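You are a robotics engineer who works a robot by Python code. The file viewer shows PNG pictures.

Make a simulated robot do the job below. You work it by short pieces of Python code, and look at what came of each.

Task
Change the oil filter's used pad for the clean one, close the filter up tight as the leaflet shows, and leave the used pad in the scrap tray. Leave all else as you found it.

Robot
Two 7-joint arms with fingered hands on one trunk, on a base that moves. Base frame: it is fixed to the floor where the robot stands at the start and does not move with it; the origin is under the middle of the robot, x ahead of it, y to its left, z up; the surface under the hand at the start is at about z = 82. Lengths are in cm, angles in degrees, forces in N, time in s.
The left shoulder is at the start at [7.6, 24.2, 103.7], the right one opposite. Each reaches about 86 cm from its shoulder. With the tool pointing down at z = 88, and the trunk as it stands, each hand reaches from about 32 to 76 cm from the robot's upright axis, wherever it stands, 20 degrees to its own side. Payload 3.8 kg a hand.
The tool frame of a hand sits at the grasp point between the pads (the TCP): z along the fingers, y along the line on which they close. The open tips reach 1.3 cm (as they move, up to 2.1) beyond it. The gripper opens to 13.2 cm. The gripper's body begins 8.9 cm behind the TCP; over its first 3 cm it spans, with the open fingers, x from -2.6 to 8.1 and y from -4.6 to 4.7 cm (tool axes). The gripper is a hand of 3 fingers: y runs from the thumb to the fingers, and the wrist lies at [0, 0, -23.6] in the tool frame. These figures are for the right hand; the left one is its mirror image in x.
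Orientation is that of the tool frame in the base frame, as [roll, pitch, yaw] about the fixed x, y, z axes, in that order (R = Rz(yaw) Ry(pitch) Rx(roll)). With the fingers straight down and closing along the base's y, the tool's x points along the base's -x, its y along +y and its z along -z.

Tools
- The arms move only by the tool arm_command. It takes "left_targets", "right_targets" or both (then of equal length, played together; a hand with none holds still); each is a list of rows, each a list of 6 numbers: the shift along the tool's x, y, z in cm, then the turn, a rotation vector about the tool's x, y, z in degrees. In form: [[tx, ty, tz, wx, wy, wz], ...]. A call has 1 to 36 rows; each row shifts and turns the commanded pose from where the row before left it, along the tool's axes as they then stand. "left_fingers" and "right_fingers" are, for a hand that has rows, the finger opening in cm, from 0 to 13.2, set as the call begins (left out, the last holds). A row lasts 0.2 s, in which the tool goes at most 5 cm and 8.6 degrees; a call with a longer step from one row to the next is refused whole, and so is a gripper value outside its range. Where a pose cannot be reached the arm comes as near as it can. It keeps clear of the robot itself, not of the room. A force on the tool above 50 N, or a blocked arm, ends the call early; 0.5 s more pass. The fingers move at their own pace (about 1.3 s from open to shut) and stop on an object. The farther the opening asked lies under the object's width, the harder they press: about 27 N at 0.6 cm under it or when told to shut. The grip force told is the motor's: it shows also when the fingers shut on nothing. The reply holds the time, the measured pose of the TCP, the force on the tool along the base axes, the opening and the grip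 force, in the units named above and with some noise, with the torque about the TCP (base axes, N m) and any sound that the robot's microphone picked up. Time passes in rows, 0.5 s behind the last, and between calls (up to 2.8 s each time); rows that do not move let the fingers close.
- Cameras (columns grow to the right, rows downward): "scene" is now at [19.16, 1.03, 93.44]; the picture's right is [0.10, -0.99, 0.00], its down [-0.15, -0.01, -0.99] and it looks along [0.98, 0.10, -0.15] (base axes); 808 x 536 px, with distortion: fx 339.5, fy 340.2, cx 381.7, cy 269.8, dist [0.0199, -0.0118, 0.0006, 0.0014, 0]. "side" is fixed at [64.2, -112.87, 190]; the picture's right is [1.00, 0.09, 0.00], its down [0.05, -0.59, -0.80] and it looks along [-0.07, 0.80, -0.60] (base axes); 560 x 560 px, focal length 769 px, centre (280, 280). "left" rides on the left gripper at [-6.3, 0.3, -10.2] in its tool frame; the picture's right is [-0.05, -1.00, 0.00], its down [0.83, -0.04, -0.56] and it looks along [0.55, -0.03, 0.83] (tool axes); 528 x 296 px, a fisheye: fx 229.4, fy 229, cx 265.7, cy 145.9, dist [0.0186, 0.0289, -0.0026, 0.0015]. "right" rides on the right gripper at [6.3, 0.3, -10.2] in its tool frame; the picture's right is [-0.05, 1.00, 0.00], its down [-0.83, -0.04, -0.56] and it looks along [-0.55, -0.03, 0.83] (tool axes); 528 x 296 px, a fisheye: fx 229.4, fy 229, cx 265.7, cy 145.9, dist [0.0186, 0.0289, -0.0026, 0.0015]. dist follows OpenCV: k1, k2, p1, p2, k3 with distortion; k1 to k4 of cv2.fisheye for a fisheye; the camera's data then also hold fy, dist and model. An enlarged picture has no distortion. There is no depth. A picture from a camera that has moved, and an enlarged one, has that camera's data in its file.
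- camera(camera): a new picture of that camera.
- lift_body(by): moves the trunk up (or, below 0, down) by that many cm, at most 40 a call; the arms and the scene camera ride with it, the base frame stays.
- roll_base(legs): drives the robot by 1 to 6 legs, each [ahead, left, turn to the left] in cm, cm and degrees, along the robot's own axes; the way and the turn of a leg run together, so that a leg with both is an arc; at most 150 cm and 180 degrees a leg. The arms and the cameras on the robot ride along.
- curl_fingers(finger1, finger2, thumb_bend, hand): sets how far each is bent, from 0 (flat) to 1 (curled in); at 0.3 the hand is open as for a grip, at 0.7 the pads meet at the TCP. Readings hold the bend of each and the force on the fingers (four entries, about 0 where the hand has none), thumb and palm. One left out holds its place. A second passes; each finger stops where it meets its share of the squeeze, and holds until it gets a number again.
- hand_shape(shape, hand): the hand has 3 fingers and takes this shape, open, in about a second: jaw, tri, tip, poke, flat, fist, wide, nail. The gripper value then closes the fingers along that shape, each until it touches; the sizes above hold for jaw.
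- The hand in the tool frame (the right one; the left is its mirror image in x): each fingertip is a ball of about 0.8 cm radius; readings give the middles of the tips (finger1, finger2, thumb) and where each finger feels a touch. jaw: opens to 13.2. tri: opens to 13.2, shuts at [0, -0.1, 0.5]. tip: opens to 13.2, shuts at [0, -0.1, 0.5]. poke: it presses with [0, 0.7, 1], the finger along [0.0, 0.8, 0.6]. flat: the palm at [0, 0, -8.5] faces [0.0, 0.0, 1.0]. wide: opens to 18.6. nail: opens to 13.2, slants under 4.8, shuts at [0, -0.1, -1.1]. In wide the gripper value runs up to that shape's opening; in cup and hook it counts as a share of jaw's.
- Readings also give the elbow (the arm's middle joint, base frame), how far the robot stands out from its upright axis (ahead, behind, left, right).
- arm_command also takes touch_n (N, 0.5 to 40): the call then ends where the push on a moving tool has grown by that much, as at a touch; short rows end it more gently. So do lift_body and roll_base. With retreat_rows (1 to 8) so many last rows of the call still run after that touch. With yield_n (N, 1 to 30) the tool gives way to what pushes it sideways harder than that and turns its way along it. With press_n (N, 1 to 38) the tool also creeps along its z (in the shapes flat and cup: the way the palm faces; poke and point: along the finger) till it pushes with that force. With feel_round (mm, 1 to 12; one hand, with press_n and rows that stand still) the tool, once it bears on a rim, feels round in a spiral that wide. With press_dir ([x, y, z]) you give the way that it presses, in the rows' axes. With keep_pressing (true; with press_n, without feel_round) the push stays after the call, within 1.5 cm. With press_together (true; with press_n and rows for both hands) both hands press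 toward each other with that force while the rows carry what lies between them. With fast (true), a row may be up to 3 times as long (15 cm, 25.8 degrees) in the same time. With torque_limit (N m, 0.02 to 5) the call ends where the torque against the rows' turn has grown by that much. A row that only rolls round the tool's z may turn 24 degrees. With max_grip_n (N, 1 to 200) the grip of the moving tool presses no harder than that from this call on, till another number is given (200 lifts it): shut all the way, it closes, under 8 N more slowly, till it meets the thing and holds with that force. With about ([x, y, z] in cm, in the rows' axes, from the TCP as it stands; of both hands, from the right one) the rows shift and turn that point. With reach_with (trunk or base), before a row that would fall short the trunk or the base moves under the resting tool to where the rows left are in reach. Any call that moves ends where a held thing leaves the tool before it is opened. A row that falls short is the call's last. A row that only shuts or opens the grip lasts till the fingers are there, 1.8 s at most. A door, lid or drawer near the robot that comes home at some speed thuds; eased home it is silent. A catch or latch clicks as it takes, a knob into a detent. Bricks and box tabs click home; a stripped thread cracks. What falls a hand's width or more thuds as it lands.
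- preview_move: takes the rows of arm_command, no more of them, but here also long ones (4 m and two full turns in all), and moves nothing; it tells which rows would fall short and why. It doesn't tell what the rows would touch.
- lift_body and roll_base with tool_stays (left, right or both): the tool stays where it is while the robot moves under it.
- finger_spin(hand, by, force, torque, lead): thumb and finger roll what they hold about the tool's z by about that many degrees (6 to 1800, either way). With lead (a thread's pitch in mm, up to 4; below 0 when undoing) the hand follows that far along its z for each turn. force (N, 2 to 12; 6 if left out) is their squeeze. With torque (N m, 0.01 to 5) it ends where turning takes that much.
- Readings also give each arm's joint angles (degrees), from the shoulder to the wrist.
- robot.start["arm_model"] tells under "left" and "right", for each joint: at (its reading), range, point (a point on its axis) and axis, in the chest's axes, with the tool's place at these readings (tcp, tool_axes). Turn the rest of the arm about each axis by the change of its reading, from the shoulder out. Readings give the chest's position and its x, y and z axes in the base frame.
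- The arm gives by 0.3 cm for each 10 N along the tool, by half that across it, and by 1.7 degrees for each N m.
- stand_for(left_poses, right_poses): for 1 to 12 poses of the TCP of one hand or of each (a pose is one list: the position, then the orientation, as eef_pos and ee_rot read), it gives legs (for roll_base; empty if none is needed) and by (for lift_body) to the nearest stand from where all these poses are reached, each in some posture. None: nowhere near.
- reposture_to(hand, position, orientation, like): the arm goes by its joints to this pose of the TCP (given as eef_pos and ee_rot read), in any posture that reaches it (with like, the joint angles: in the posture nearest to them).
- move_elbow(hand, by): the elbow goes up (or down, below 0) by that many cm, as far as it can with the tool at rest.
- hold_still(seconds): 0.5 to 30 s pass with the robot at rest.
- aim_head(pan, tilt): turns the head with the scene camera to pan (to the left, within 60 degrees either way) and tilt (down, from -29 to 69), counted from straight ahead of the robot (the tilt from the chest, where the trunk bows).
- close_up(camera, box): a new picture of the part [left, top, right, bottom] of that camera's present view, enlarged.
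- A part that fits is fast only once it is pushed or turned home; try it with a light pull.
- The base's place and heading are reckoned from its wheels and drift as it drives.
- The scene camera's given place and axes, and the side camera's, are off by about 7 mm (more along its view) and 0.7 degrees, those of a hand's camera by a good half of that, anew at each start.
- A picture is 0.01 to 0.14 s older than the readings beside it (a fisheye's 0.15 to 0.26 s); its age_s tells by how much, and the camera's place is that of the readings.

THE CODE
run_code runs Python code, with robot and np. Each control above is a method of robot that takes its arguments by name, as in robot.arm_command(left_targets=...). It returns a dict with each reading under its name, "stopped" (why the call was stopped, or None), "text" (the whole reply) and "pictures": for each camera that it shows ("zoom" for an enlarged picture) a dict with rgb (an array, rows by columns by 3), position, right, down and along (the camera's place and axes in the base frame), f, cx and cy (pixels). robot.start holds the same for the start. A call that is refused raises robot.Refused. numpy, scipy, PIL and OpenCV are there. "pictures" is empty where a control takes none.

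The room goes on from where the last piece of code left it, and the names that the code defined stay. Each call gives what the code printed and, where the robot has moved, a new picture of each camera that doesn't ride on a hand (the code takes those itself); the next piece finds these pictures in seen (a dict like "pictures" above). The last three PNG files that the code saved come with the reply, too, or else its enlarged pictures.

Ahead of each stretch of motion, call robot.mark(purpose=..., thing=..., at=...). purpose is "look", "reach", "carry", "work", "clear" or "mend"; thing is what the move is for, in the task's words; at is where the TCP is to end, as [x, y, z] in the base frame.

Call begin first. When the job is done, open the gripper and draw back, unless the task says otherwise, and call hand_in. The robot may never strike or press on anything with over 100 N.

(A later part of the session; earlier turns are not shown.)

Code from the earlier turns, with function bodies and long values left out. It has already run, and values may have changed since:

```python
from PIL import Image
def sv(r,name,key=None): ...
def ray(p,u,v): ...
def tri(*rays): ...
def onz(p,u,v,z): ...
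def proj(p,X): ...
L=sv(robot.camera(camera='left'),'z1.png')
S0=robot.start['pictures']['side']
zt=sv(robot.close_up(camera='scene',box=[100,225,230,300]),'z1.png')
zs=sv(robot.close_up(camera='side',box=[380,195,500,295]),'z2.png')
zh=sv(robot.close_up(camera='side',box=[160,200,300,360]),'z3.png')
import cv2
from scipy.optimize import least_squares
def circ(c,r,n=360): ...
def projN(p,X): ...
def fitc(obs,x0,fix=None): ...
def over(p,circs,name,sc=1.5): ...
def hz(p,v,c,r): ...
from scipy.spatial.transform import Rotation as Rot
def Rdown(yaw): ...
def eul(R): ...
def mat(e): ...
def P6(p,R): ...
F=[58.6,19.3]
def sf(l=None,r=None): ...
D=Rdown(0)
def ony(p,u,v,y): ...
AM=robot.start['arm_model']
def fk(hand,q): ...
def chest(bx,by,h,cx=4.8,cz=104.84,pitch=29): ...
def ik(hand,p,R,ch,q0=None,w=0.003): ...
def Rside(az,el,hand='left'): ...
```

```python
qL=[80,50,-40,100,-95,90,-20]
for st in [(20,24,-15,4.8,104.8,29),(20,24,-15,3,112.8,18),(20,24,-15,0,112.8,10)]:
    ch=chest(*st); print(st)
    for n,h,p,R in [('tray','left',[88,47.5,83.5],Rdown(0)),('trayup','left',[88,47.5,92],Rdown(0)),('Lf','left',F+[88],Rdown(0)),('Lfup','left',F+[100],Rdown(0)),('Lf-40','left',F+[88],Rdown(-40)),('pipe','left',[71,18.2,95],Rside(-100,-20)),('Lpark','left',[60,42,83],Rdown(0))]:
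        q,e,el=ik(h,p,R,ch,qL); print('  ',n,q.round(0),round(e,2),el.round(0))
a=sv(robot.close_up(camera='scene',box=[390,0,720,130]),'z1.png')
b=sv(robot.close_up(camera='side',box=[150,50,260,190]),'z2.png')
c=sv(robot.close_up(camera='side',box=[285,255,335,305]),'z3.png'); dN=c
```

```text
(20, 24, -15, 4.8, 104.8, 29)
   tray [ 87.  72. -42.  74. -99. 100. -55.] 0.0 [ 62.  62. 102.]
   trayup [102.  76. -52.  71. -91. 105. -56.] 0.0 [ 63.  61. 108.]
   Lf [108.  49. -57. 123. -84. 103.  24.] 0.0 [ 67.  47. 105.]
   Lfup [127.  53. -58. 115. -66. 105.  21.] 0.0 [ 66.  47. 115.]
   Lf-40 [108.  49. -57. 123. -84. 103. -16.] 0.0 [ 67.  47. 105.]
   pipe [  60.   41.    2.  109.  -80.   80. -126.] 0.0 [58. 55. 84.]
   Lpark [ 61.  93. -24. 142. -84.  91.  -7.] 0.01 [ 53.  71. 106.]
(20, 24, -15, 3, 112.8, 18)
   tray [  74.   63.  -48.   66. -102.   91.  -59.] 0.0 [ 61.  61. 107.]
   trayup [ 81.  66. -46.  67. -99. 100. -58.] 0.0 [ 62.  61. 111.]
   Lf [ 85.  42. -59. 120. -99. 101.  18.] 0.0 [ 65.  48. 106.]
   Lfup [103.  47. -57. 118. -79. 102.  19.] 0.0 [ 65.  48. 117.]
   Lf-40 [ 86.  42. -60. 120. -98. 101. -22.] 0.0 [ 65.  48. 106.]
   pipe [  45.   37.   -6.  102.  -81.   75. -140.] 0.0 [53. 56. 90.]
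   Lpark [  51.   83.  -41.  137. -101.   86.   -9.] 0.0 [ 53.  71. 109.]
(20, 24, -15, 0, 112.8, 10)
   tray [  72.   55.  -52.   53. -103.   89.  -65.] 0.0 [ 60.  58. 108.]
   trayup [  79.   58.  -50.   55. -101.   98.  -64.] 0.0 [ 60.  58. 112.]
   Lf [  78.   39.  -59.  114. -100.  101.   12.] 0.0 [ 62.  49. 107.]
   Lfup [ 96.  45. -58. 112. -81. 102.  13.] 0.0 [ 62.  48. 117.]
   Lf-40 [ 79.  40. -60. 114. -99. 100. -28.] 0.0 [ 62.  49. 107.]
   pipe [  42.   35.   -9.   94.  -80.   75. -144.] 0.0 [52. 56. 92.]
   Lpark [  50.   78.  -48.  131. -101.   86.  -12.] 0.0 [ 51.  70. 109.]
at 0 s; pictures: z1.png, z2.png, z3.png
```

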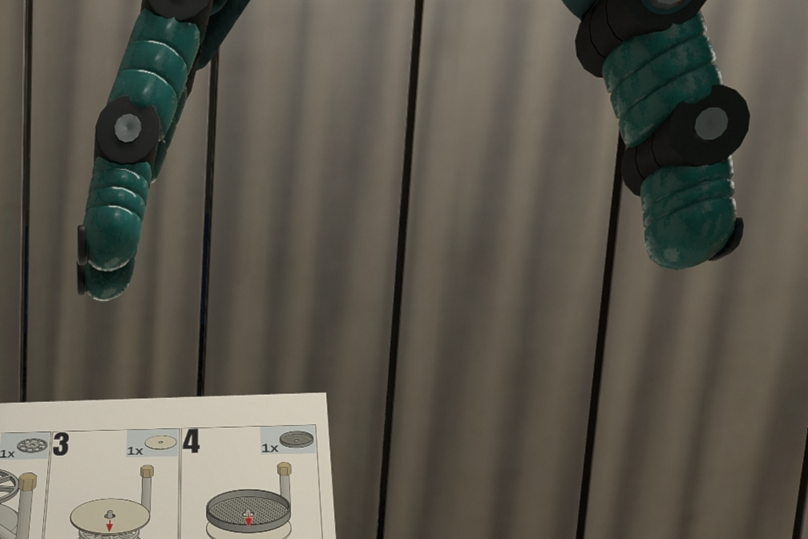

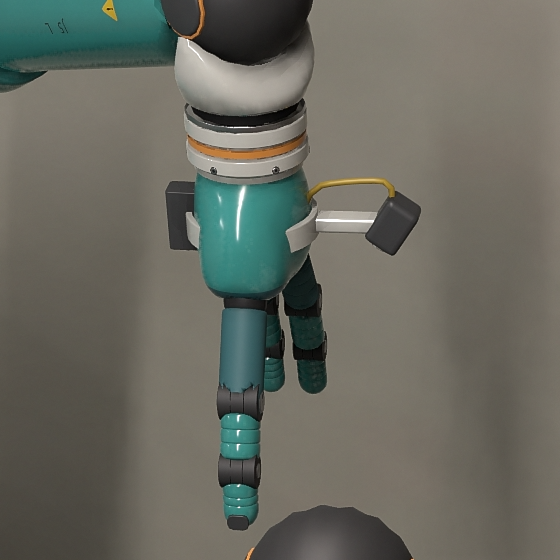

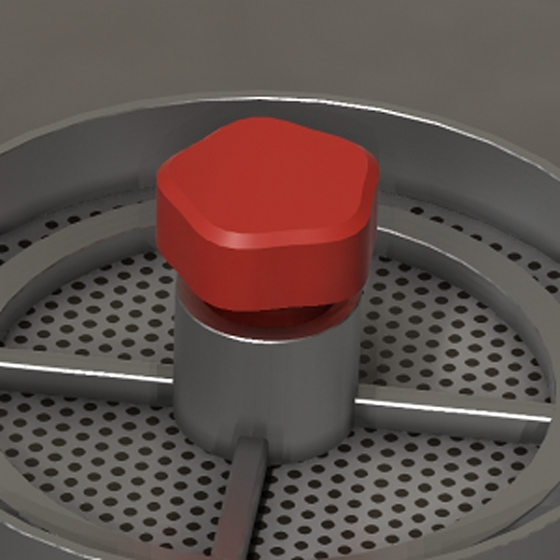

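```python
def show(r,keys=('time','stopped','left_eef_pos','left_ee_rot','left_force','left_torque','left_finger_gap','left_gripper_force','left_joint angles','left_elbow','right_eef_pos','right_ee_rot','right_force','right_torque','right_finger_gap','right_gripper_force','right_joint angles','right_elbow')):
    print(' | '.join(f"{k}: {r.get(k)}" for k in keys))
robot.mark(purpose='reach',thing='oil filter',at=[60,6,111])
r=robot.lift_body(by=8); print(r['text'])
r=robot.roll_base(legs=[[18.5,24.5,-15]]); print(r['text'])
st=r
```

```text
time: 1.6
left_eef_pos: [33.87, 28.12, 123.19]
left_ee_rot: [179.9, -0.2, 179.9]
left_force: [0.6, 0.1, 1.1]
left_torque: [0.0, -0.06, 0.0]
left_finger_gap: 13.2
left_gripper_force: 0.1
left_shape: jaw
left_bend: [0.3, 0.3, 0.3]
left_finger forces: [0.0, 0.0, 0.0, 0.0, 0.0, 0.0]
left_fingertips: [[-1.26, 7.43, 0.47], [1.2, 7.36, 0.51], [0.05, -7.44, 0.43]]
left_joint angles: [18.6, 141.3, 31.7, 97.8, -34.6, 102.1, -54.7]
left_elbow: [9.35, 43.32, 138.11]
right_eef_pos: [43.42, -6.63, 110.63]
right_ee_rot: [-179.8, -0.2, 179.9]
right_force: [0.8, 0.8, 0.2]
right_torque: [-0.02, 0.0, 0.01]
right_finger_gap: 13.18
right_gripper_force: 0.0
right_shape: jaw
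right_bend: [0.3, 0.3, 0.3]
right_finger forces: [0.0, 0.0, 0.1, 0.0, 0.0, 0.1]
right_fingertips: [[1.18, 7.38, 0.51], [-1.2, 7.35, 0.52], [0.0, -7.57, 0.35]]
right_joint angles: [111.8, 45.8, -49.3, 98.2, 104.4, -115.2, -7.8]
right_elbow: [36.86, -32.54, 120.89]
trunk travel left (down, up): [-43.0, 5.2]
robot x, y, heading: [-0.21, -0.16, -0.1]
stands out: [47.7, 28.0, 51.3, 39.6]
chest position: [2.23, -0.01, 113.39]
chest axes: [[0.9438, -0.0001, -0.3304], [0.0, 1.0, -0.0001], [0.3304, 0.0001, 0.9438]]
head pan, tilt: [5.8, 8.4]
time: 4.4
left_eef_pos: [60.58, 39.86, 123.21]
left_ee_rot: [179.9, 0.0, 165.0]
left_force: [0.1, 0.2, -0.2]
left_torque: [0.02, 0.0, -0.02]
left_finger_gap: 13.2
left_gripper_force: 0.0
left_shape: jaw
left_bend: [0.3, 0.3, 0.3]
left_finger forces: [0.0, 0.1, 0.1, 0.0, 0.0, 0.1]
left_fingertips: [[-1.26, 7.43, 0.47], [1.2, 7.36, 0.51], [0.05, -7.44, 0.43]]
left_joint angles: [18.8, 141.2, 31.7, 97.9, -34.6, 102.1, -54.6]
left_elbow: [41.22, 60.87, 138.46]
right_eef_pos: [61.01, 3.75, 110.82]
right_ee_rot: [180.0, 0.1, 165.1]
right_force: [-0.1, 0.5, -1.1]
right_torque: [0.02, -0.04, -0.01]
right_finger_gap: 13.18
right_gripper_force: 0.0
right_shape: jaw
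right_bend: [0.3, 0.3, 0.3]
right_finger forces: [0.1, 0.0, 0.0, 0.1, 0.0, 0.0]
right_fingertips: [[1.18, 7.38, 0.51], [-1.2, 7.35, 0.52], [0.0, -7.57, 0.35]]
right_joint angles: [111.9, 45.8, -49.3, 98.3, 104.4, -115.2, -7.7]
right_elbow: [48.33, -19.69, 121.12]
trunk travel left (down, up): [-43.0, 5.2]
robot x, y, heading: [20.7, 21.17, -15.0]
stands out: [47.5, 28.0, 51.2, 39.7]
chest position: [22.84, 20.83, 113.23]
chest axes: [[0.9128, -0.242, -0.3289], [0.2565, 0.9665, 0.0007], [0.3177, -0.085, 0.9444]]
head pan, tilt: [5.8, 8.4]
at 4 s; pictures: scene, side
```

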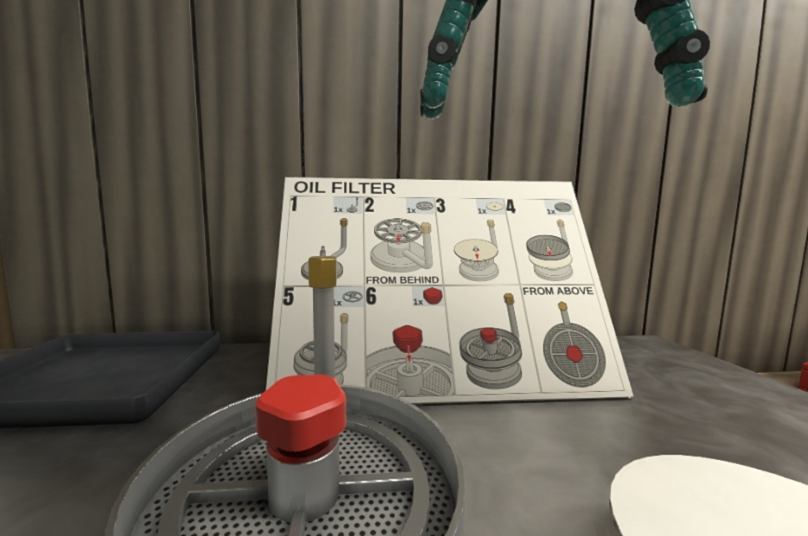

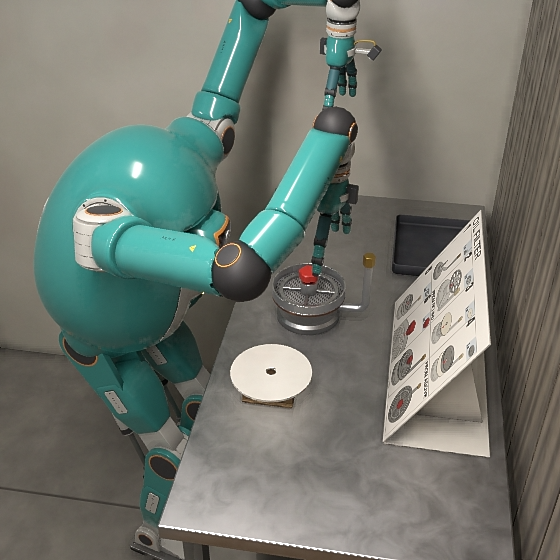

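```python
print({k:v for k,v in seen['scene'].items() if k!='rgb'})
fa=sv(robot.close_up(camera='scene',box=[390,20,730,140]),'fa.png')
l5=sv(robot.close_up(camera='scene',box=[265,275,465,410]),'z1.png')
def tips(r,h):
    R=mat(r[h+'_ee_rot']); return np.array(r[h+'_eef_pos'])+np.array(r[h+'_fingertips'])@R.T
print(tips(st,'right'), projN(fa,tips(st,'right')))
im=np.ascontiguousarray(fa['rgb']).astype(np.uint8).copy()
for t,q in zip(tips(st,'right'),projN(fa,tips(st,'right'))):
    rad=0.8*fa['f']/((t-fa['position'])@fa['along']); cv2.circle(im,(int(q[0]),int(q[1])),int(rad),(255,255,0),1)
Image.fromarray(im).save('z2.png')
fb=sv(robot.close_up(camera='side',box=[295,205,385,295]),'z3.png')
im=np.ascontiguousarray(fb['rgb']).astype(np.uint8).copy()
for t,q in zip(tips(st,'right'),projN(fb,tips(st,'right'))):
    rad=0.8*fb['f']/((t-fb['position'])@fb['along']); cv2.circle(im,(int(q[0]),int(q[1])),int(rad),(255,255,0),1)
Image.fromarray(im).save('z3.png')
robot.mark(purpose='look',thing='oil filter',at=st['right_eef_pos'])
st=robot.aim_head(pan=8,tilt=14); print(st['head pan, tilt']) if False else None
print({k:v for k,v in st['pictures']['scene'].items() if k!='rgb'}, st['head pan, tilt'])
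```

```text
{'position': array([ 40.73,  17.13, 102.95]), 'right': array([-0.16, -0.99, -0.  ]), 'down': array([-0.14,  0.02, -0.99]), 'along': array([ 0.98, -0.16, -0.15]), 'f': 339.5, 'cx': 381.7, 'cy': 269.8, 'fy': 340.2, 'dist': array([ 0.02, -0.01,  0.  ,  0.  ,  0.  ]), 'model': 'radial', 'age_s': 0.081}
[[ 61.77  11.19 110.31]
 [ 64.06  10.54 110.3 ]
 [ 59.06  -3.57 110.47]] [[ 82.33 275.89]
 [ 81.6  306.51]
 [691.27 263.33]]
Traceback (most recent call last):
  File "code12", line 19, in <module>
    print({k:v for k,v in st['pictures']['scene'].items() if k!='rgb'}, st['head pan, tilt'])
                          ~~~~~~~~~~~~~~^^^^^^^^^
KeyError: 'scene'
at 5 s; pictures: scene, side, z1.png, z2.png, z3.png
```

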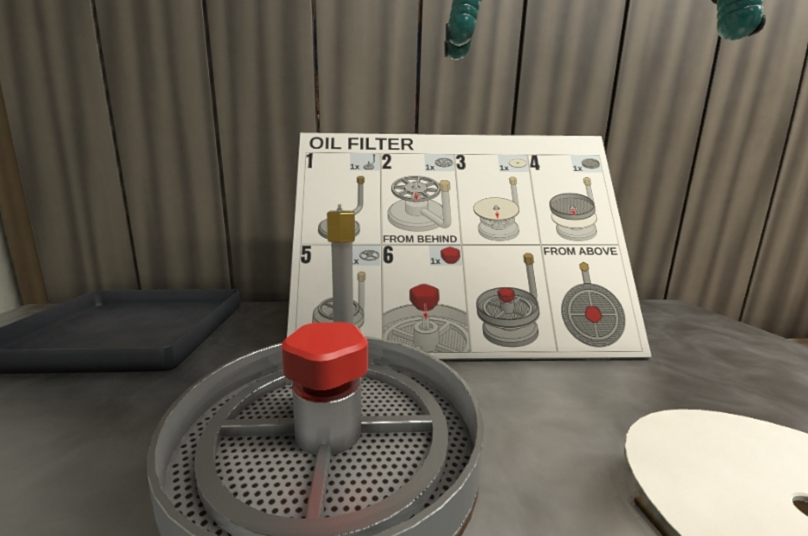

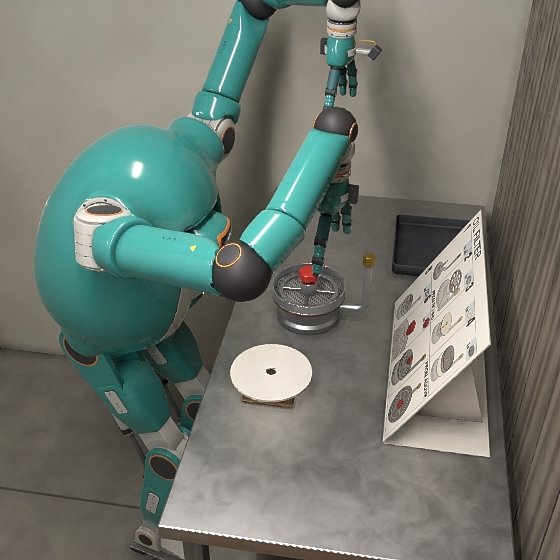

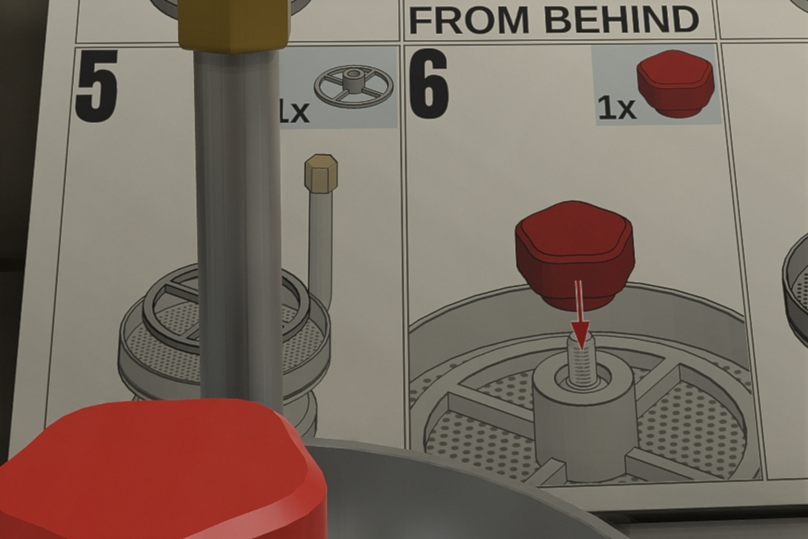

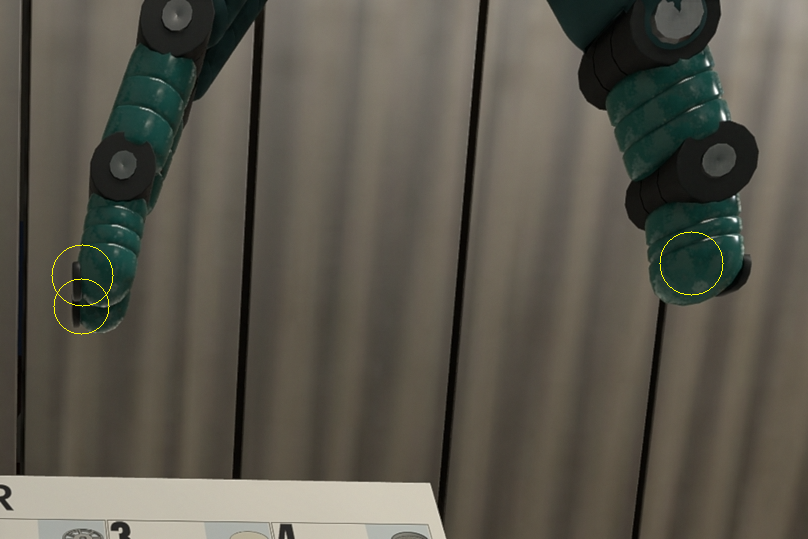

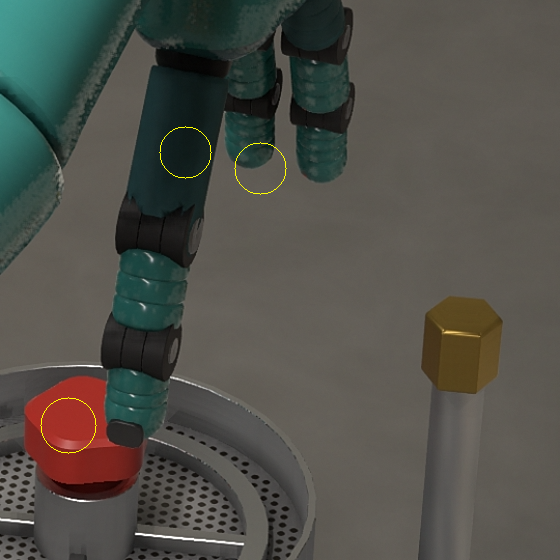

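```python
print({k:v for k,v in seen['scene'].items() if k!='rgb'}, st['head pan, tilt'])
st=robot.aim_head(pan=2,tilt=27); print(st['head pan, tilt'], st['chest position'])
C=sv(robot.camera(camera='scene'),'c.png'); print({k:v for k,v in C.items() if k!='rgb'})
g1=sv(robot.close_up(camera='scene',box=[90,110,490,510]),'z1.png')
g2=sv(robot.close_up(camera='scene',box=[220,220,370,390]),'z2.png')
Rh=sv(robot.close_up(camera='right',box=[130,20,528,296]),'z3.png')
for z in (g1,g2,Rh): print({k:v for k,v in z.items() if k!='rgb'})
```

```text
{'position': array([ 40.94,  17.6 , 101.94]), 'right': array([-0.12, -0.99,  0.  ]), 'down': array([-0.24,  0.03, -0.97]), 'along': array([ 0.96, -0.11, -0.24]), 'f': 339.5, 'cx': 381.7, 'cy': 269.8, 'fy': 340.2, 'dist': array([ 0.02, -0.01,  0.  ,  0.  ,  0.  ]), 'model': 'radial', 'age_s': 0.088} [8.1, 14.1]
[1.9, 27.0] [22.85, 20.83, 113.24]
{'position': array([40.51, 16.59, 99.66]), 'right': array([-0.22, -0.97,  0.  ]), 'down': array([-0.44,  0.1 , -0.89]), 'along': array([ 0.87, -0.2 , -0.45]), 'f': 339.5, 'cx': 381.7, 'cy': 269.8, 'fy': 340.2, 'dist': array([ 0.02, -0.01,  0.  ,  0.  ,  0.  ]), 'model': 'radial', 'age_s': 0.108}
{'position': array([40.51, 16.59, 99.66]), 'right': array([-0.22, -0.97,  0.  ]), 'down': array([-0.44,  0.1 , -0.89]), 'along': array([ 0.87, -0.2 , -0.45]), 'f': 460.4, 'cx': 527.8, 'cy': 215.4, 'age_s': 0.108}
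{'position': array([40.51, 16.59, 99.66]), 'right': array([-0.22, -0.97,  0.  ]), 'down': array([-0.44,  0.1 , -0.89]), 'along': array([ 0.87, -0.2 , -0.45]), 'f': 1080.0, 'cx': 679.2, 'cy': 157.9, 'age_s': 0.108}
{'position': array([ 55.15,   5.76, 120.99]), 'right': array([ 0.31,  0.95, -0.  ]), 'down': array([ 0.79, -0.25,  0.55]), 'along': array([ 0.53, -0.17, -0.83]), 'f': 123.1, 'cx': 263.8, 'cy': 263.8, 'age_s': 0.159}
at 7 s; pictures: scene, side, z1.png, z2.png, z3.png
```

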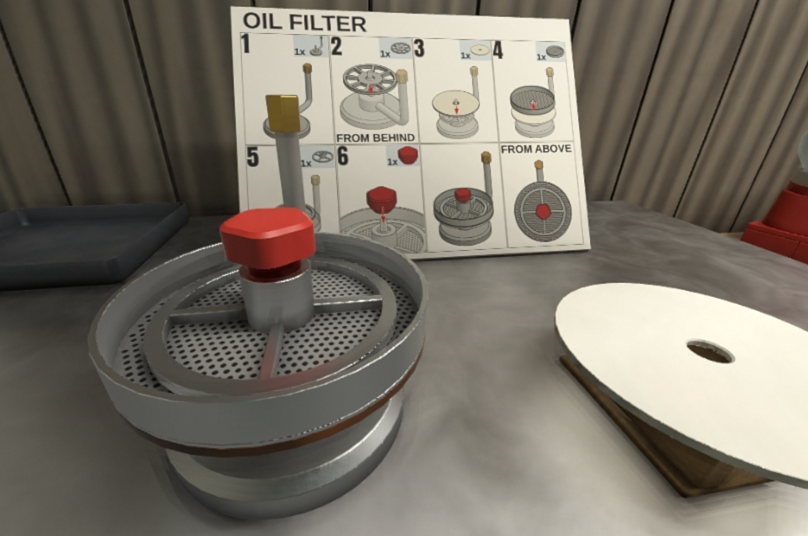

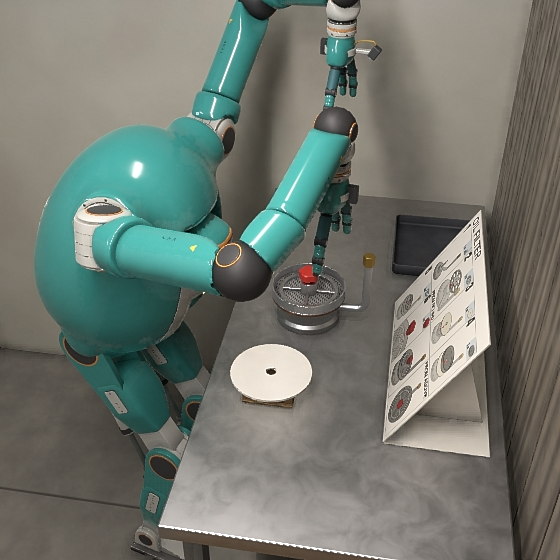

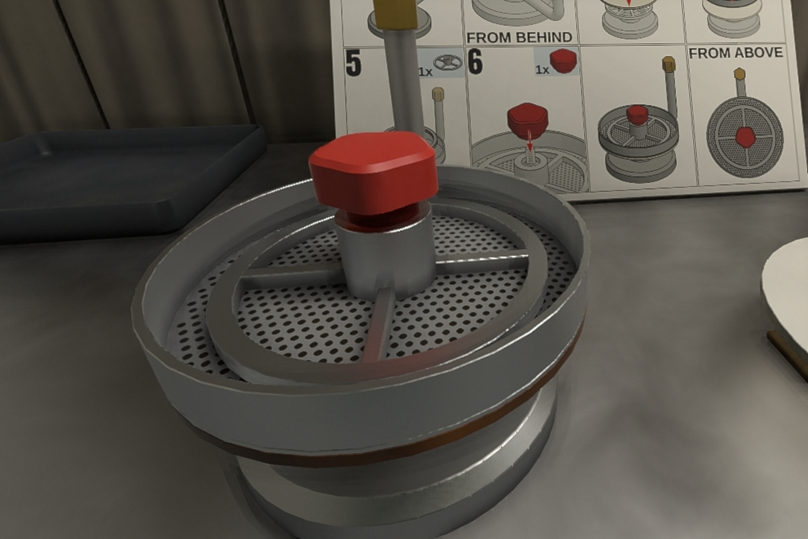

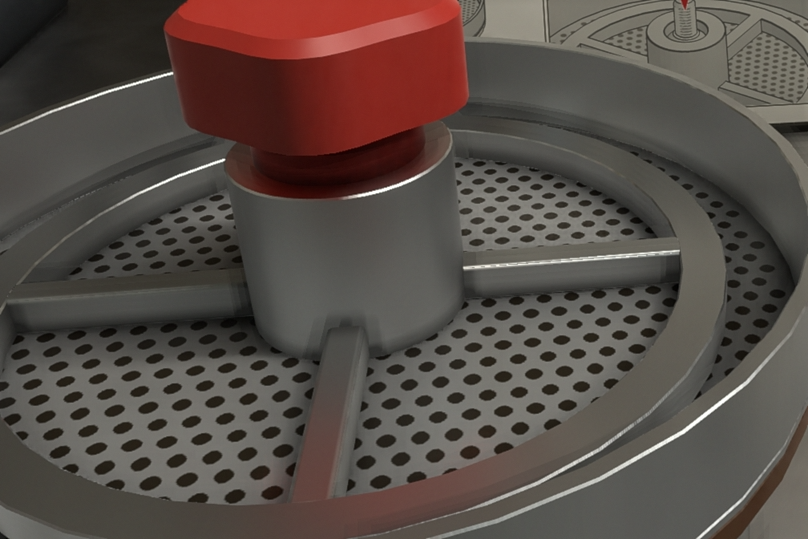

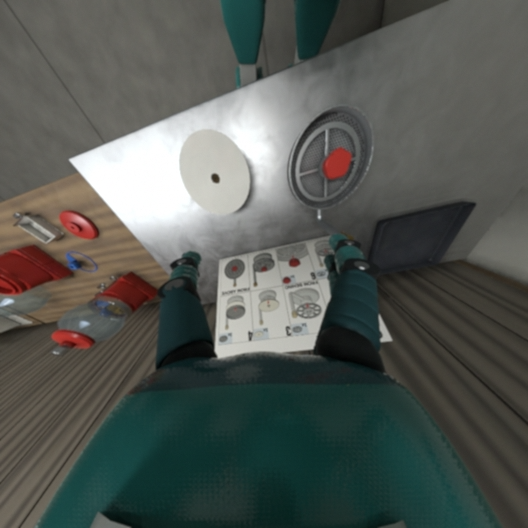

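```python
def fitc_r(obs,x0,r):
    def res(x):
        out=[]
        for p,pts in obs:
            q=projN(p,circ(x[:3],r,720))
            for pt in pts:
                d=np.linalg.norm(q-np.array(pt),axis=1); i=np.argmin(d); t=q[(i+1)%720]-q[i-1]; t/=np.linalg.norm(t); e=np.array(pt)-q[i]
                out.append(t[0]*e[1]-t[1]*e[0])
        return out
    o=least_squares(res,x0,diff_step=1e-4); return o.x,np.abs(o.fun).max()
rim2=fitc_r([(g1,[(131,305),(591,258),(300,398),(200,386),(440,375),(530,330),(290,184),(480,171),(200,216),(550,194)])],[58,19,91],7.9); print(rim2)
over(g1,[(rim2[0],7.9)],'z1.png')
g3=sv(robot.close_up(camera='scene',box=[545,265,808,505]),'z2.png')
Rh=sv(robot.close_up(camera='right',box=[150,0,430,130]),'z3.png'); print({k:v for k,v in Rh.items() if k!='rgb'})
```

```text
(array([57.01, 18.52, 90.83]), np.float64(5.818675306629047))
{'position': array([ 55.15,   5.76, 120.99]), 'right': array([ 0.31,  0.95, -0.  ]), 'down': array([ 0.79, -0.25,  0.55]), 'along': array([ 0.53, -0.17, -0.83]), 'f': 325.2, 'cx': 205.4, 'cy': 418.6, 'age_s': 0.159}
at 7 s; pictures: z1.png, z2.png, z3.png
```

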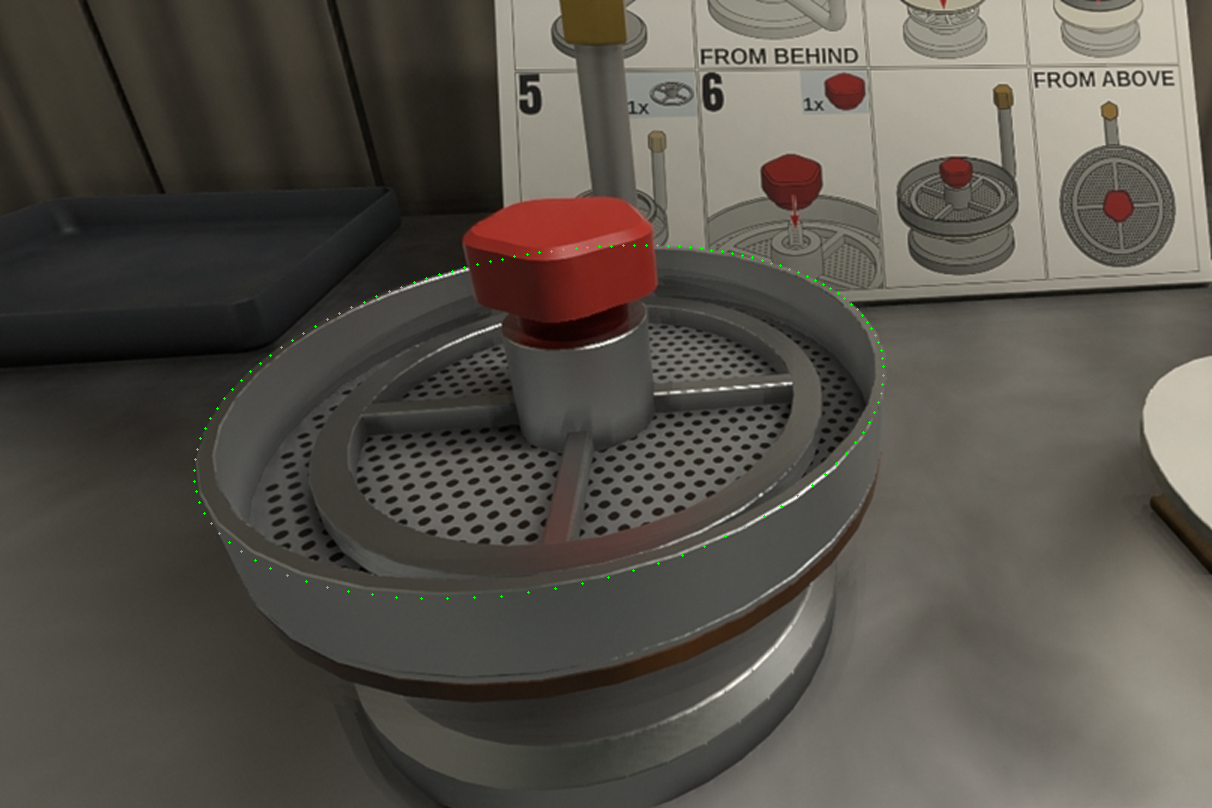

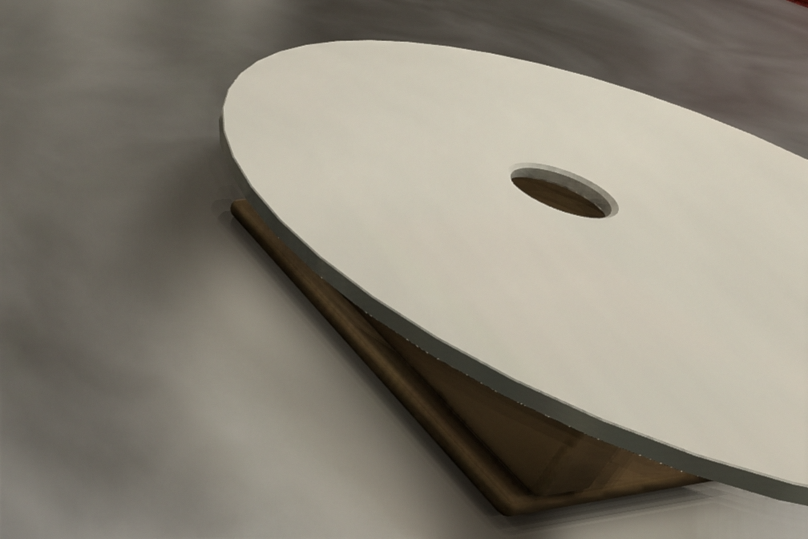

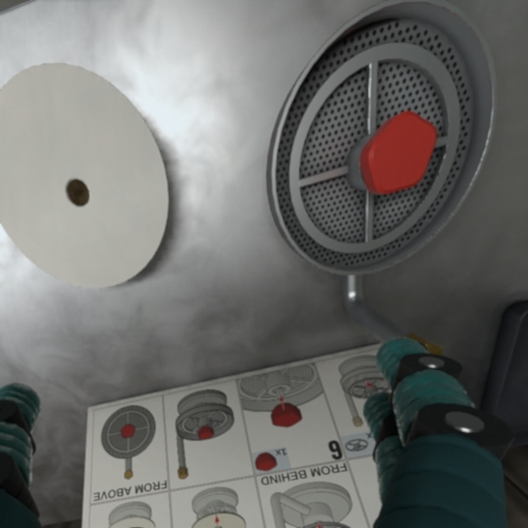

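```python
def projA(p,X):
    r=np.asarray(X,float).reshape(-1,3)-np.array(p['position']); zc=r@np.array(p['along']); x=r@np.array(p['right']); y=r@np.array(p['down'])
    m=p.get('model'); d=np.array(p.get('dist',[0]*5),float)
    if m=='fisheye':
        rr=np.hypot(x,y)+1e-12; th=np.arctan2(rr,zc); td=th*(1+d[0]*th**2+d[1]*th**4+d[2]*th**6+d[3]*th**8); a=x/rr*td; b=y/rr*td
    else:
        a=x/zc; b=y/zc
        if m=='radial':
            r2=a*a+b*b; k=1+d[0]*r2+d[1]*r2**2+d[4]*r2**3
            a,b=a*k+2*d[2]*a*b+d[3]*(r2+2*a*a), b*k+d[2]*(r2+2*b*b)+2*d[3]*a*b
    return np.c_[p['cx']+p['f']*a,p['cy']+p.get('fy',p['f'])*b]
def top(p,c,half,n=600,circs=(),grid=1.0,pts=()):
    # top view: up = +x, left = +y
    s=np.linspace(half,-half,n); X,Y=np.meshgrid(c[0]+s,c[1]+s,indexing='ij')
    q=projA(p,np.c_[X.ravel(),Y.ravel(),np.full(n*n,c[2])]).astype(np.float32)
    im=cv2.remap(np.ascontiguousarray(p['rgb']).astype(np.uint8),q[:,0].reshape(n,n),q[:,1].reshape(n,n),cv2.INTER_CUBIC)
    px=lambda x,y:(int(round((c[1]+half-y)/(2*half)*(n-1))),int(round((c[0]+half-x)/(2*half)*(n-1))))
    for gx in np.arange(np.ceil((c[0]-half)/grid)*grid,c[0]+half,grid):
        cv2.putText(im,f'{gx:g}',(2,px(gx,0)[1]+4),0,0.4,(255,255,0),1)
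        for gy in np.arange(np.ceil((c[1]-half)/grid)*grid,c[1]+half,grid): cv2.circle(im,px(gx,gy),1,(0,255,255),-1)
    for gy in np.arange(np.ceil((c[1]-half)/grid)*grid,c[1]+half,grid): cv2.putText(im,f'{gy:g}',(px(0,gy)[0]-8,12),0,0.4,(255,255,0),1)
    for cc,r in circs:
        for a in circ([cc[0],cc[1],0],r,90): cv2.circle(im,px(a[0],a[1]),1,(0,255,0),-1)
    for a in pts: cv2.drawMarker(im,px(a[0],a[1]),(255,0,255),cv2.MARKER_CROSS,12,1)
    return im
def sav(name,*ims): Image.fromarray(np.hstack(ims)).save(name)
gN=sv(robot.close_up(camera='scene',box=[200,190,335,280]),'x.png')
sav('z1.png',top(gN,[57,18.5,94.45],3.5,500),top(Rh,[57,18.5,94.45],3.5,500),top(dN,[58.6,19.3,94.45],3.5,500))
sav('z2.png',top(g1,[57,18.5,90.83],9,600,[([57,18.5],7.9)]),top(Rh,[57,18.5,90.83],9,600,[([57,18.5],7.9)]))
sav('z3.png',top(g3,[51,-5,86.8],9,600,[([51,-5],7.9)]),top(Rh,[51,-5,86.8],9,600,[([51,-5],7.9)]))
```

```text
at 7 s; pictures: z1.png, z2.png, z3.png
```

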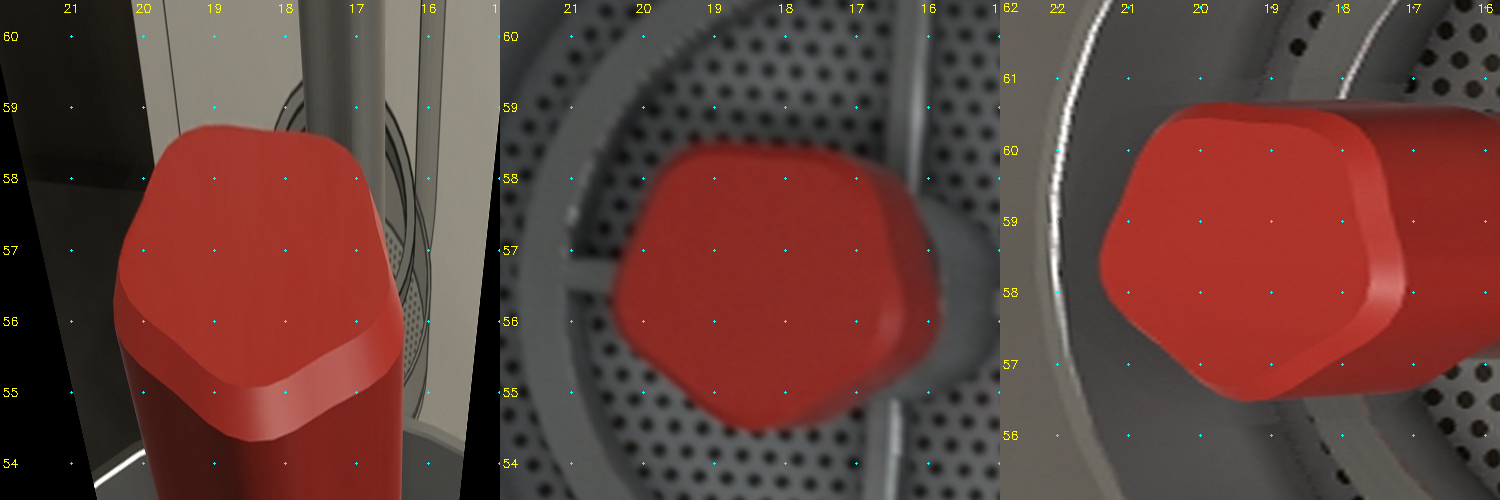

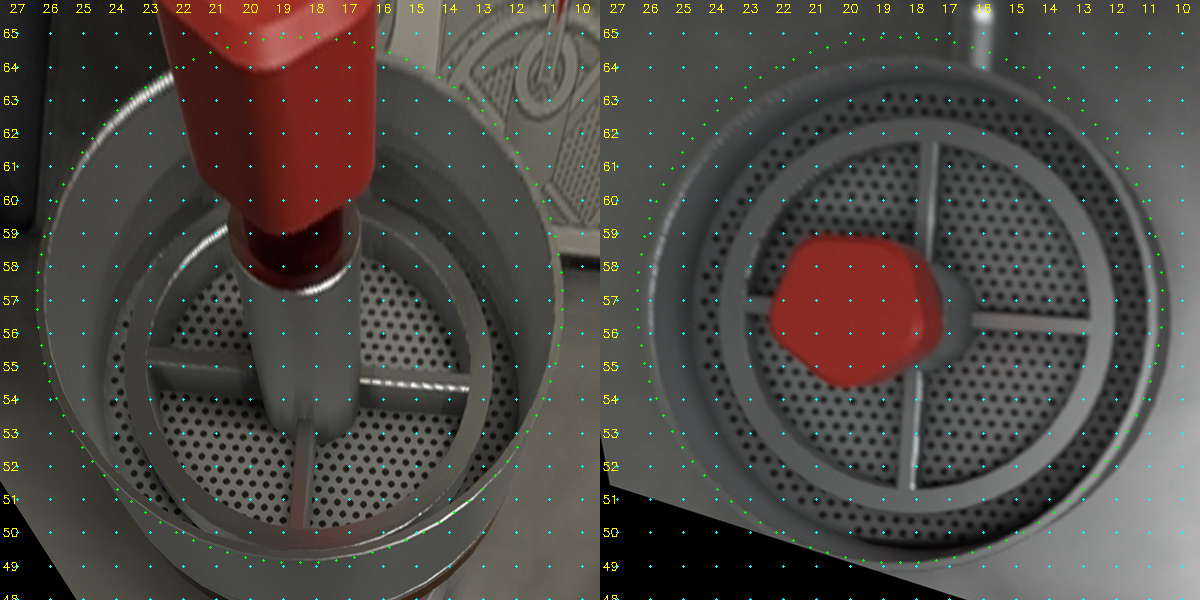

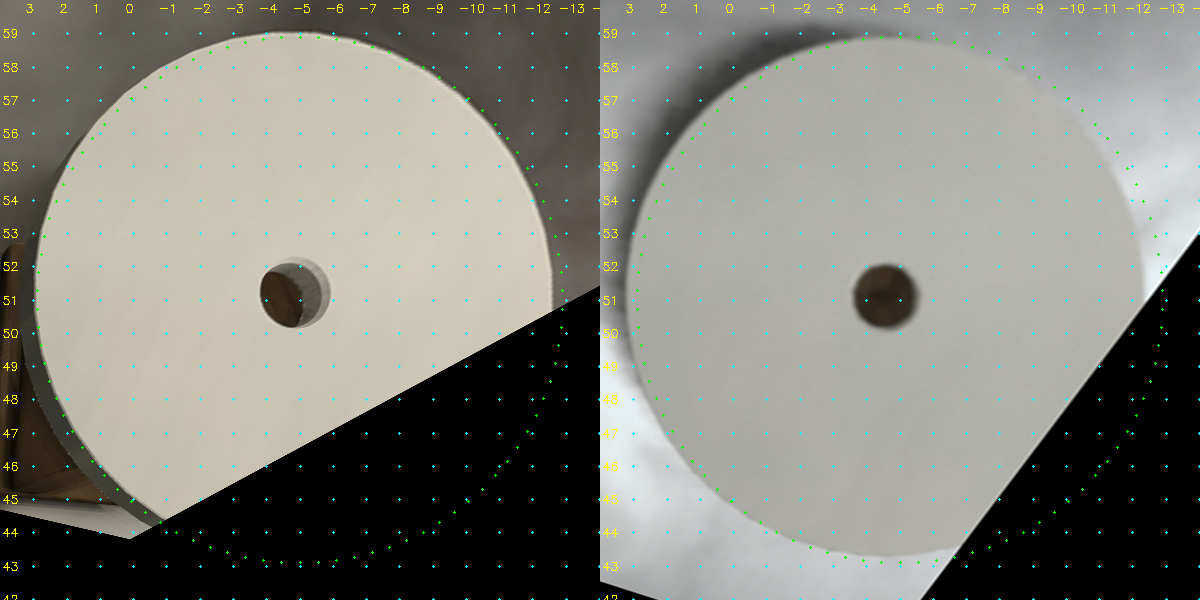

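```python
from scipy.spatial.transform import Slerp
from scipy.ndimage import gaussian_filter1d
def cur(h): return np.array(st[h+'_eef_pos'],float), mat(st[h+'_ee_rot'])
def plan(h,wps,v=3.0,w=7.5,n=None,rnd=1.5,start=None):
    """poses along a rounded path through the waypoints, eased at both ends"""
    p0,R0=start or cur(h); P=[p0]; Rs=[R0]
    for p,R in wps: P.append(np.array(p,float)); Rs.append(Rs[-1] if R is None else R)
    L=[0]
    for i in range(1,len(P)):
        ang=np.degrees(Rot.from_matrix(Rs[i-1].T@Rs[i]).magnitude()); L.append(L[-1]+max(np.linalg.norm(P[i]-P[i-1])/v,ang/w,1e-3))
    T=L[-1]; M=400; s=np.linspace(0,T,M); P=np.array(P)
    X=np.c_[[np.interp(s,L,P[:,k]) for k in range(3)]].T
    Q=Slerp(L,Rot.from_matrix(np.array(Rs)))(np.clip(s,0,T))
    if len(P)>2 and rnd>0:
        sg=min(rnd/v/T*M,M/8); k=int(4*sg)+1
        Xe=np.r_[2*X[0]-X[k:0:-1],X,2*X[-1]-X[-2:-k-2:-1]]; X=gaussian_filter1d(Xe,sg,axis=0)[k:-k]
    n=n or int(np.ceil(T))+2
    sp=np.minimum(1,np.minimum(np.arange(1,n+1),np.arange(n,0,-1))/2.5); u=np.cumsum(sp)/sp.sum()
    idx=np.round(u*(M-1)).astype(int)
    return [(p0,R0)]+[(X[i],Q[i].as_matrix()) for i in idx]
def rows(poses):
    out=[]
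    for (p,R),(q,S) in zip(poses[:-1],poses[1:]):
        out.append([float(a) for a in np.r_[R.T@(q-p),Rot.from_matrix(R.T@S).as_rotvec(degrees=True)]])
    return out
def cmd(**kw):
    global st
    st=robot.arm_command(**kw); return st
def brief(h,r=None):
    r=r or st
    print(h,'t',r['time'],'stop',r['stopped'],'p',r[h+'_eef_pos'],'rot',r[h+'_ee_rot'],'F',r[h+'_force'],'T',r[h+'_torque'],'gap',r[h+'_finger_gap'],'grip',r[h+'_gripper_force'],'\n    q',r[h+'_joint angles'],'elbow',r[h+'_elbow'],'tips',r[h+'_fingertips'],'ff',r[h+'_finger forces'])
AX=np.array([56.6,18.5]); PIPE=np.array([68.95,17.3,95.0]); RP=Rside(-100,-30)
lp=plan('left',[(PIPE-RP[:,2]*14,RP),(PIPE-RP[:,2]*6,RP)])
print(len(lp)); print(robot.preview_move(left_targets=rows(lp))['text'])
rp=plan('right',[(np.r_[AX,101],Rdown(-130.5))],n=len(lp)-1)
print(robot.preview_move(right_targets=rows(rp))['text'])
def chnow(): return np.array(st['chest position']),np.array(st['chest axes']).T
for seed in ([45,37,-6,102,-81,75,-140],[70,70,-30,100,-90,60,-100],[30,100,0,100,-60,50,-100]):
    print(ik('left',PIPE,RP,chnow(),seed))
q=st['left_joint angles']
for p,R in lp[1::2]:
    q,e,el=ik('left',p,R,chnow(),q); print(q.round(0),round(e,2),el.round(0))
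```

```text
20
left hand would fall short: row 15, 16 (row 15: joint 1, 7 at its end (1 is at the shoulder); short by 0.6 cm and 2.0 degrees; another posture of the arm reaches the last pose; with reach_with the robot looks for a place from which the rows are in reach)
left fingertips at the last pose, as now bent (base frame): [[77.0, 20.0, 98.7], [77.2, 21.2, 96.6], [62.4, 23.3, 97.7]]
every row is in reach
right fingertips at the last pose, as now bent (base frame): [[62.9, 14.6, 100.5], [61.3, 12.8, 100.5], [50.7, 23.4, 100.6]]
(array([  46.61,   42.23,   -7.88,  108.86,  -85.29,   78.02, -130.98]), 0.00047242533900594366, array([54.11, 56.11, 92.4 ]))
(array([  51.58,   58.08,  -23.77,  109.18,  -72.66,   60.67, -134.56]), 0.0015901296101748495, array([55.82, 61.07, 99.16]))
(array([  52.37,   59.49,  -25.52,  109.23,  -71.32,   59.08, -135.15]), 0.0014764434685282052, array([55.98, 61.4 , 99.88]))
[ 15. 137.  38.  99. -38. 103. -53.] 0.0 [ 42.  62. 137.]
[ 15. 131.  39. 105. -41.  94. -60.] 0.0 [ 43.  65. 134.]
[ 13. 123.  40. 111. -44.  85. -69.] 0.0 [ 44.  67. 131.]
[ 10. 117.  38. 115. -47.  75. -81.] 0.0 [ 45.  69. 128.]
[  5. 113.  36. 116. -45.  64. -98.] 0.0 [ 45.  70. 126.]
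[  -4.  114.   33.  115.  -35.   54. -123.] 0.0 [ 45.  70. 125.]
[ -21.  120.   37.  109.  -16.   48. -157.] 0.0 [ 47.  68. 126.]
[ -65.  123.   77.  101.  -16.   52. -171.] 1.59 [ 51.  67. 123.]
[ -65.  129.   76.  103.  -16.   45. -171.] 2.72 [ 53.  65. 123.]
[ -65.  133.   74.  104.  -16.   40. -171.] 2.83 [ 54.  63. 123.]
at 7 s; pictures: scene, side
```

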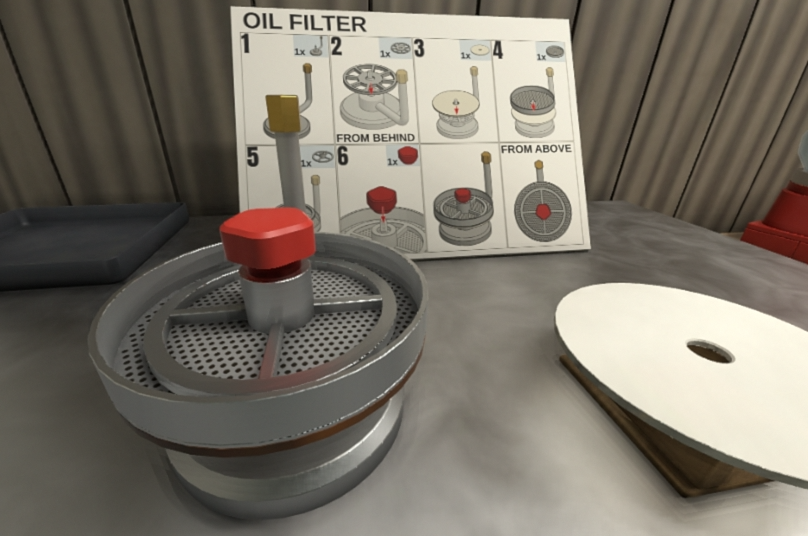

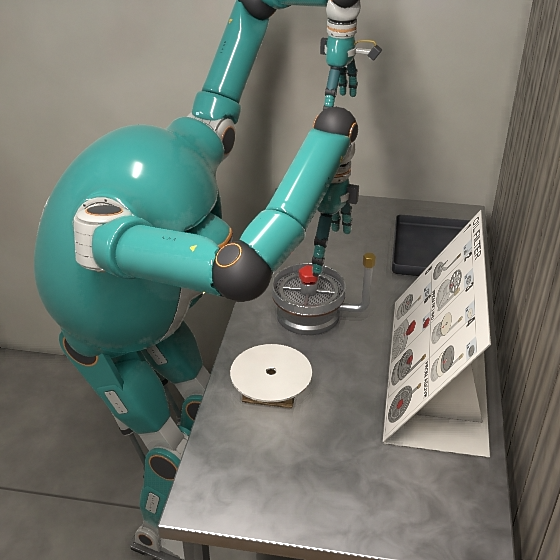

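```python
pre=PIPE-RP[:,2]*11
qg,e,el=ik('left',pre,RP,chnow(),[55,70,-30,109,-65,55,-135]); print(pre,qg.round(0),e,el)
q0=np.array(st['left_joint angles']); cp,cR=chnow()
for t in np.linspace(0,1,9):
    a,b,P=fk('left',q0+(qg-q0)*t); print((cp+cR@a).round(0),'z',(cR@b)[:,2].round(2),'elbow',(cp+cR@P[3]).round(0),'wrist',(cp+cR@P[5]).round(0))
```

```text
[ 70.6   26.68 100.5 ] [  48.   75.  -18.  107.  -52.   64. -146.] 0.0008298583949832052 [ 53.15  67.26 106.33]
[ 61.  40. 123.] z [ 0. -0. -1.] elbow [ 41.  61. 138.] wrist [ 61.  40. 147.]
[ 63.  42. 121.] z [ 0.02 -0.15 -0.99] elbow [ 42.  64. 135.] wrist [ 63.  46. 145.]
[ 66.  43. 119.] z [ 0.02 -0.3  -0.95] elbow [ 43.  67. 131.] wrist [ 65.  50. 141.]
[ 68.  43. 116.] z [ 0.02 -0.43 -0.9 ] elbow [ 44.  70. 127.] wrist [ 67.  54. 137.]
[ 69.  42. 112.] z [ 0.01 -0.55 -0.84] elbow [ 45.  71. 123.] wrist [ 69.  55. 132.]
[ 71.  40. 109.] z [-0.01 -0.65 -0.76] elbow [ 47.  71. 119.] wrist [ 71.  56. 127.]
[ 72.  37. 105.] z [-0.04 -0.73 -0.68] elbow [ 49.  71. 114.] wrist [ 73.  54. 121.]
[ 72.  32. 103.] z [-0.09 -0.8  -0.59] elbow [ 51.  70. 110.] wrist [ 74.  51. 117.]
[ 71.  27. 101.] z [-0.15 -0.85 -0.5 ] elbow [ 53.  67. 106.] wrist [ 74.  47. 112.]
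at 7 s; pictures: none, as the robot has not moved
```

```python
L2=sv(robot.camera(camera='left'),'z2.png')
sav('z1.png',top(L,[0,60,0],50,600,grid=10),top(L2,[20,60,0],50,600,grid=10))
sav('z3.png',top(L2,[45,55,82],35,600,grid=5))
```

```text
at 7 s; pictures: z2.png, z1.png, z3.png
```

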